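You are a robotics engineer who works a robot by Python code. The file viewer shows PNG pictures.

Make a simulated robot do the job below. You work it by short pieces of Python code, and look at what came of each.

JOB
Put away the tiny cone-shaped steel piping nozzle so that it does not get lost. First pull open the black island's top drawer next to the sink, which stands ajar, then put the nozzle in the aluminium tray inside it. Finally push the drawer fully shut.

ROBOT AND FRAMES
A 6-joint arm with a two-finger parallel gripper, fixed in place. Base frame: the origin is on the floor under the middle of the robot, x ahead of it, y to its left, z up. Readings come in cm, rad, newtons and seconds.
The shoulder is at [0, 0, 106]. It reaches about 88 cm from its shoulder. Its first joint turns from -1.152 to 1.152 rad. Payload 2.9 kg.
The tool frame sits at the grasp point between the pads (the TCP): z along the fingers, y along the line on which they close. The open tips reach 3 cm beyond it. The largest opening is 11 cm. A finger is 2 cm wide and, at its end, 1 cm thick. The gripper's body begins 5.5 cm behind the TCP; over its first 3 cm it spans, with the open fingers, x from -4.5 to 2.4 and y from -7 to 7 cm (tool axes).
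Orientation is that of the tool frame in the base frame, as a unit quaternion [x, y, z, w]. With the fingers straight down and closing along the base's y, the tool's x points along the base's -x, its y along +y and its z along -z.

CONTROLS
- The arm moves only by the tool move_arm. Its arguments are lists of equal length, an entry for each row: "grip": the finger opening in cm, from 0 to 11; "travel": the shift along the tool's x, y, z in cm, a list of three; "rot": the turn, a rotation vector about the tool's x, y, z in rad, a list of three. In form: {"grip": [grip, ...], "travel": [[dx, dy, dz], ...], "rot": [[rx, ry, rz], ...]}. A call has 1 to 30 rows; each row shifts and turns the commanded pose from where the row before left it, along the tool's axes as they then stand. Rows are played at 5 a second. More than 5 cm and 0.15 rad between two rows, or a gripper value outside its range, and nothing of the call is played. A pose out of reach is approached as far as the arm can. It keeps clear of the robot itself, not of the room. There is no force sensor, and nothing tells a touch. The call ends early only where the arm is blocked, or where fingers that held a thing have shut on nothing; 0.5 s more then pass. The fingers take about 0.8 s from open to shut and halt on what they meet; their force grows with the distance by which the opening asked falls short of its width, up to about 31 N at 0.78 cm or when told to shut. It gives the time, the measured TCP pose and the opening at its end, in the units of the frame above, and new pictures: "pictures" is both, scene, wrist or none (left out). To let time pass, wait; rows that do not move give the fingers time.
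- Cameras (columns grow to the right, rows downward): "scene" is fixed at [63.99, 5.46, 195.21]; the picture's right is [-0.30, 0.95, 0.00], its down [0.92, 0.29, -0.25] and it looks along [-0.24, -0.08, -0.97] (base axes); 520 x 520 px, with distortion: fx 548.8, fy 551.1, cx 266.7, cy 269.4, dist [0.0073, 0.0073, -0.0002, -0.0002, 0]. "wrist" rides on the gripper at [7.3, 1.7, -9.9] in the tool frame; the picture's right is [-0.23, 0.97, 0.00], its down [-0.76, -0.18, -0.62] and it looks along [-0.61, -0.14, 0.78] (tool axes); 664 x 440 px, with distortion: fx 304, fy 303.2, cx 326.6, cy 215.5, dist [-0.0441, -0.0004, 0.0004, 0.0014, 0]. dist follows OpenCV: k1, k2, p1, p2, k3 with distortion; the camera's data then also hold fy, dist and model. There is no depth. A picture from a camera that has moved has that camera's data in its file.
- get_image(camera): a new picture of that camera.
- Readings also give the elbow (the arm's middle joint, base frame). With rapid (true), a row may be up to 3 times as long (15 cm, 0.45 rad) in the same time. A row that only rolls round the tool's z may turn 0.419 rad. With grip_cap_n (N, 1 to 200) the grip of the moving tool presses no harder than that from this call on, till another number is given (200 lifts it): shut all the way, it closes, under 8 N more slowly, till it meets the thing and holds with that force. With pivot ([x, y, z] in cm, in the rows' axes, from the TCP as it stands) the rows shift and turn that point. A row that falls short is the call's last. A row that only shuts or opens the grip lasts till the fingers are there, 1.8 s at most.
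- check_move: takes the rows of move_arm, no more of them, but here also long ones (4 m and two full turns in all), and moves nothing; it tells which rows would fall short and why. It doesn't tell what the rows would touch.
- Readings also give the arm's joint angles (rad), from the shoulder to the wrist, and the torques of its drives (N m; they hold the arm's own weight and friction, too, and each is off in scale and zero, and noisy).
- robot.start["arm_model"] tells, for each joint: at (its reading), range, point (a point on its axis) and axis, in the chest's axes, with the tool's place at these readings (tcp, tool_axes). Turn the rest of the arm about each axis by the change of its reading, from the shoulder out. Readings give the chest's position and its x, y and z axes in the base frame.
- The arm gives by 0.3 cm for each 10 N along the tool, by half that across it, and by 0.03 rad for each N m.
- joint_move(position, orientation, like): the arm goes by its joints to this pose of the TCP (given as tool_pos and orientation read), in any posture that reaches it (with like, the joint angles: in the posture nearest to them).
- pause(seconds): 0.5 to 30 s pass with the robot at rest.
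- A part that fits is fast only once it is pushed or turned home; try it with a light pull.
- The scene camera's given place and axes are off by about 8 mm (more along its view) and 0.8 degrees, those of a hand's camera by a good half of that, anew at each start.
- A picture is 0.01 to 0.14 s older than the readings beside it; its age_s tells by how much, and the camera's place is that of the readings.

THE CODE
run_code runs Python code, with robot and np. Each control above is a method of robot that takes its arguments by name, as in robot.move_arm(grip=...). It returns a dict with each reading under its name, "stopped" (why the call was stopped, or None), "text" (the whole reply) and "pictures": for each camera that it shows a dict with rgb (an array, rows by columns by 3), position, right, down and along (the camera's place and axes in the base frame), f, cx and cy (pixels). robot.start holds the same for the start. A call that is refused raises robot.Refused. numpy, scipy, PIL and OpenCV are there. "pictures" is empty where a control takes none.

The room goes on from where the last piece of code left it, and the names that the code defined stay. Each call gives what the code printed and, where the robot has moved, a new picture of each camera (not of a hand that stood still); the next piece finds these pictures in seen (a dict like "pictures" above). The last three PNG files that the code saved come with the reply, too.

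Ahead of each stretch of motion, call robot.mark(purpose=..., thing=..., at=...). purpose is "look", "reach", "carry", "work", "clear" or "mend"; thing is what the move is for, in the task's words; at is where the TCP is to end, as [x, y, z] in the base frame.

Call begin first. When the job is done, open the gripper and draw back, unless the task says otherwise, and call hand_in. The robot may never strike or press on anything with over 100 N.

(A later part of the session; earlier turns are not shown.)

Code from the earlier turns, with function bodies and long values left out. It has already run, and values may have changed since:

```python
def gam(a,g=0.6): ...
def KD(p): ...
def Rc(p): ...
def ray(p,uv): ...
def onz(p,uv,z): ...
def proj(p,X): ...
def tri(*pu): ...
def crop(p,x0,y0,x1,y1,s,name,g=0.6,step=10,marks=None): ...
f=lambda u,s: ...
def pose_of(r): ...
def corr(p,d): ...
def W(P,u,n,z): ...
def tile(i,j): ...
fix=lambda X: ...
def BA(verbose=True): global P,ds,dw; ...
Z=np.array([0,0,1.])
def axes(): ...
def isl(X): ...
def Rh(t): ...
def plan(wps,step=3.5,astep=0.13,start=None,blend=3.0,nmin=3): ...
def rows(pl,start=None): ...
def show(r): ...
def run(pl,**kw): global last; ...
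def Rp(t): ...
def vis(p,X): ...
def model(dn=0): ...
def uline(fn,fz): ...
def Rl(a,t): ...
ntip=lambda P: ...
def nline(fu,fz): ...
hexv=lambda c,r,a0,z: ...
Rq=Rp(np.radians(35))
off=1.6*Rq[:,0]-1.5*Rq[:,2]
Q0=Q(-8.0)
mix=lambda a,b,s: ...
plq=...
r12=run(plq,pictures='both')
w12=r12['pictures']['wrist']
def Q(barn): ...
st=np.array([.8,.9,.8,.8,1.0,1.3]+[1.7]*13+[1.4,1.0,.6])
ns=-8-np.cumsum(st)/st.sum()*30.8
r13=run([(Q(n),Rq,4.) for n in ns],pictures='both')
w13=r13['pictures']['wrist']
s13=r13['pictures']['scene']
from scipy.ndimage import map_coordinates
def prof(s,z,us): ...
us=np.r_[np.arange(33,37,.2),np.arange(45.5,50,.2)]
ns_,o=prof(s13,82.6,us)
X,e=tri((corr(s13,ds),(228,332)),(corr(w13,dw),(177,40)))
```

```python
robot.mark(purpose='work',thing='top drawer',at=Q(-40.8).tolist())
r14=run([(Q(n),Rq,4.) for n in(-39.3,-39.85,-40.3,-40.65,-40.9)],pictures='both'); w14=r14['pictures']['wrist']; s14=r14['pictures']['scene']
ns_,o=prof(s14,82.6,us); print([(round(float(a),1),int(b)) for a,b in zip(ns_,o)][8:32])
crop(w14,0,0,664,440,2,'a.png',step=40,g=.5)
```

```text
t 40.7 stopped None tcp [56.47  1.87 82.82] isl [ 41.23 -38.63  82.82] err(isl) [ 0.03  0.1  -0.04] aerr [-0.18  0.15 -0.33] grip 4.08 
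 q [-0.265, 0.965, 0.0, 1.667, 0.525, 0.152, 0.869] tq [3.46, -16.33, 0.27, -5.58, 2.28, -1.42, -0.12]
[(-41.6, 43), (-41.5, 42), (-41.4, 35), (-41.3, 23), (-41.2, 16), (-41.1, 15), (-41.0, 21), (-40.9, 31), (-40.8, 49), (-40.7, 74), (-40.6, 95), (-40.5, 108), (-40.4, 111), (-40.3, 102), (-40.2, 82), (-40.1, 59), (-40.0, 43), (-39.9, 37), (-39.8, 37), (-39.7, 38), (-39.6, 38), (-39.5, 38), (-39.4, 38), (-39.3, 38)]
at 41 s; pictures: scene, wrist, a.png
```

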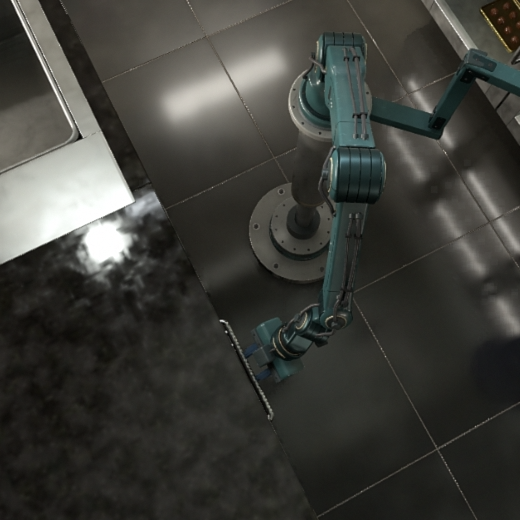

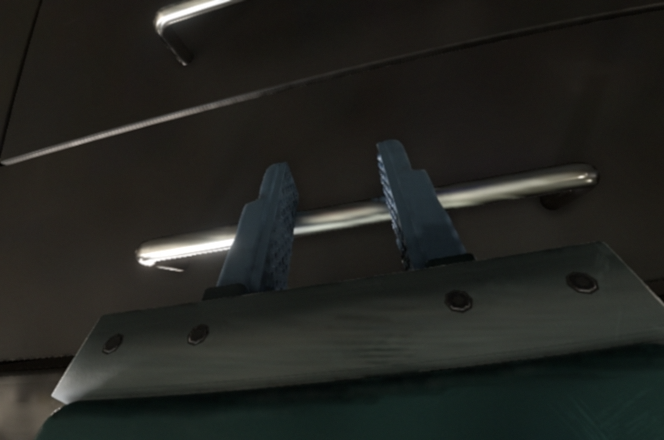

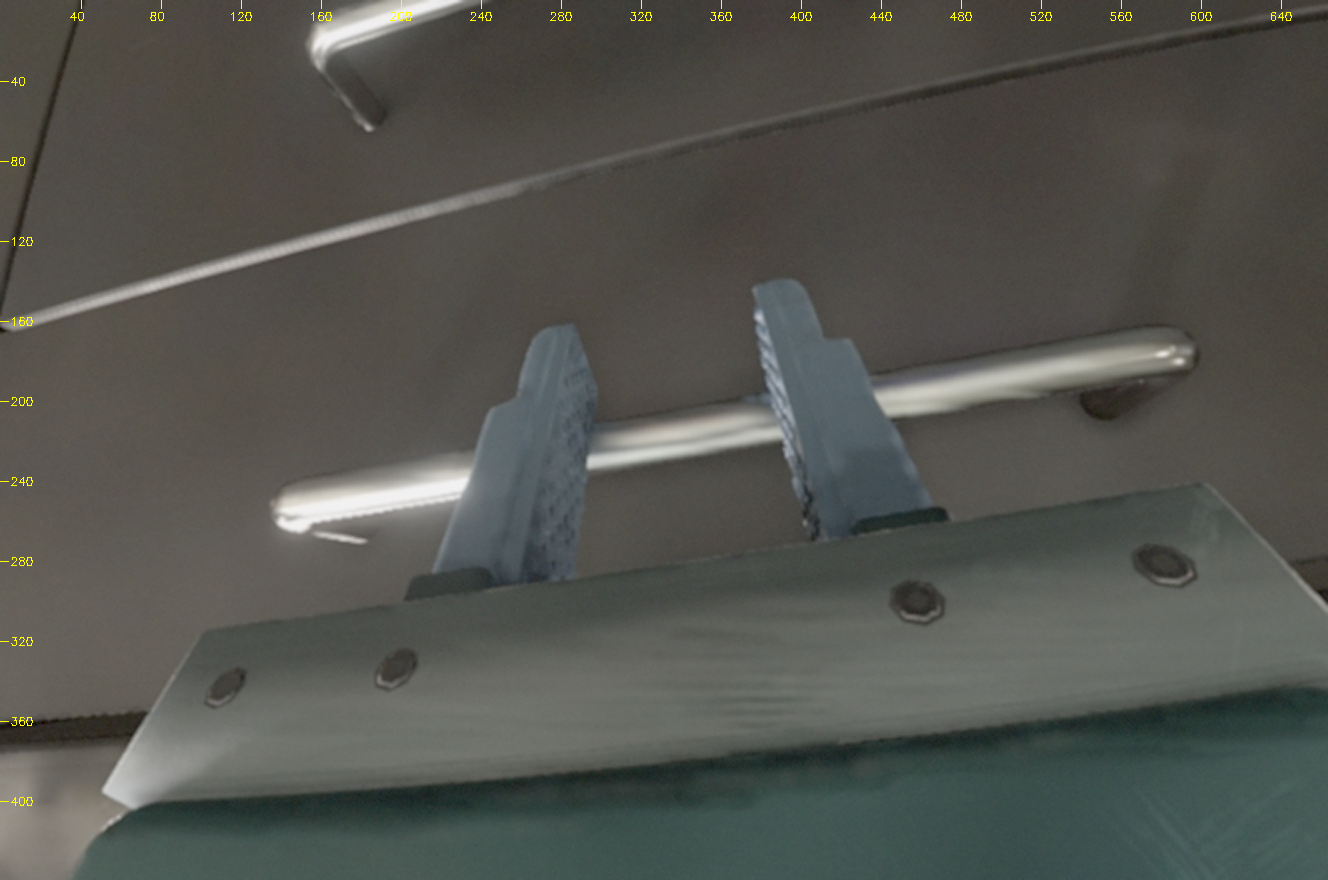

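```python
E=W(P,41.2,-24,93)
robot.mark(purpose='clear',thing='top drawer',at=E.tolist())
r15=run(plan([(Q(-36)+1*Z,Rq,5.),(E,Rq,11.)],step=2.8),grip_cap_n=200,pictures='both'); w15=r15['pictures']['wrist']; s15=r15['pictures']['scene']
ns_,o=prof(s15,82.6,us); print([(round(float(a),1),int(b)) for a,b in zip(ns_,o)][8:32])
crop(w15,0,0,664,440,2,'a.png',step=40,g=.5)
```

```text
t 42.9 stopped None tcp [46.2  12.14 93.06] isl [ 41.24 -24.11  93.06] err(isl) [ 0.04 -0.11  0.06] aerr [ 0.01 -0.14  0.19] grip 10.92 
 q [-0.576, 0.649, 0.0, 1.937, 0.639, 0.337, 1.079] tq [0.29, -11.78, 0.21, -3.51, 0.99, -0.22, -0.01]
[(-41.6, 42), (-41.5, 41), (-41.4, 34), (-41.3, 23), (-41.2, 17), (-41.1, 18), (-41.0, 24), (-40.9, 34), (-40.8, 52), (-40.7, 76), (-40.6, 99), (-40.5, 112), (-40.4, 115), (-40.3, 106), (-40.2, 85), (-40.1, 62), (-40.0, 49), (-39.9, 45), (-39.8, 45), (-39.7, 46), (-39.6, 47), (-39.5, 47), (-39.4, 47), (-39.3, 47)]
at 43 s; pictures: scene, wrist, a.png
```

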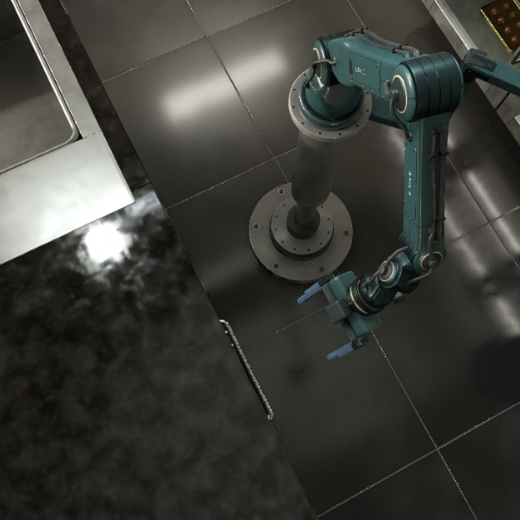

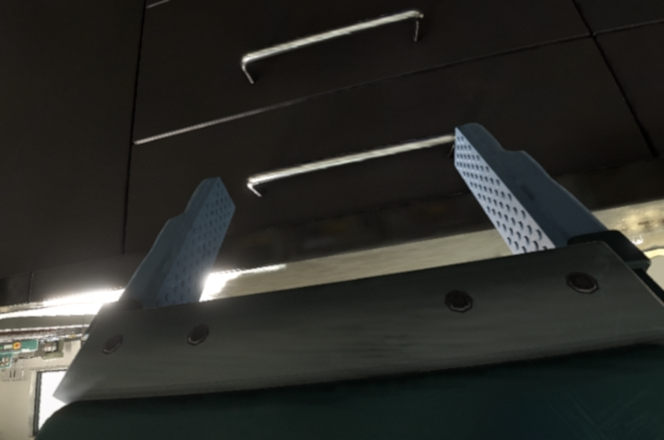

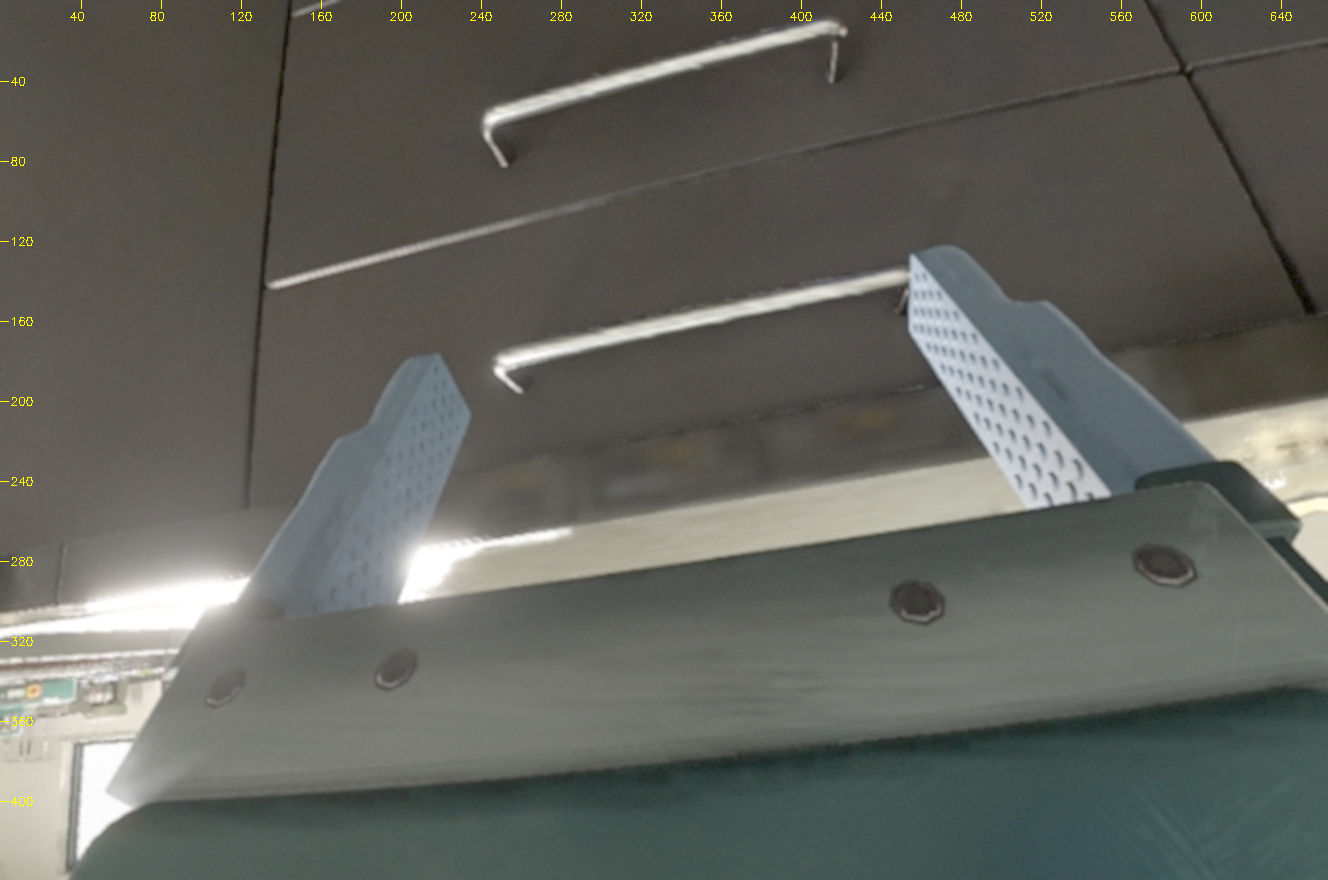

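Request:
hand_in()

```text
Handed in.
```

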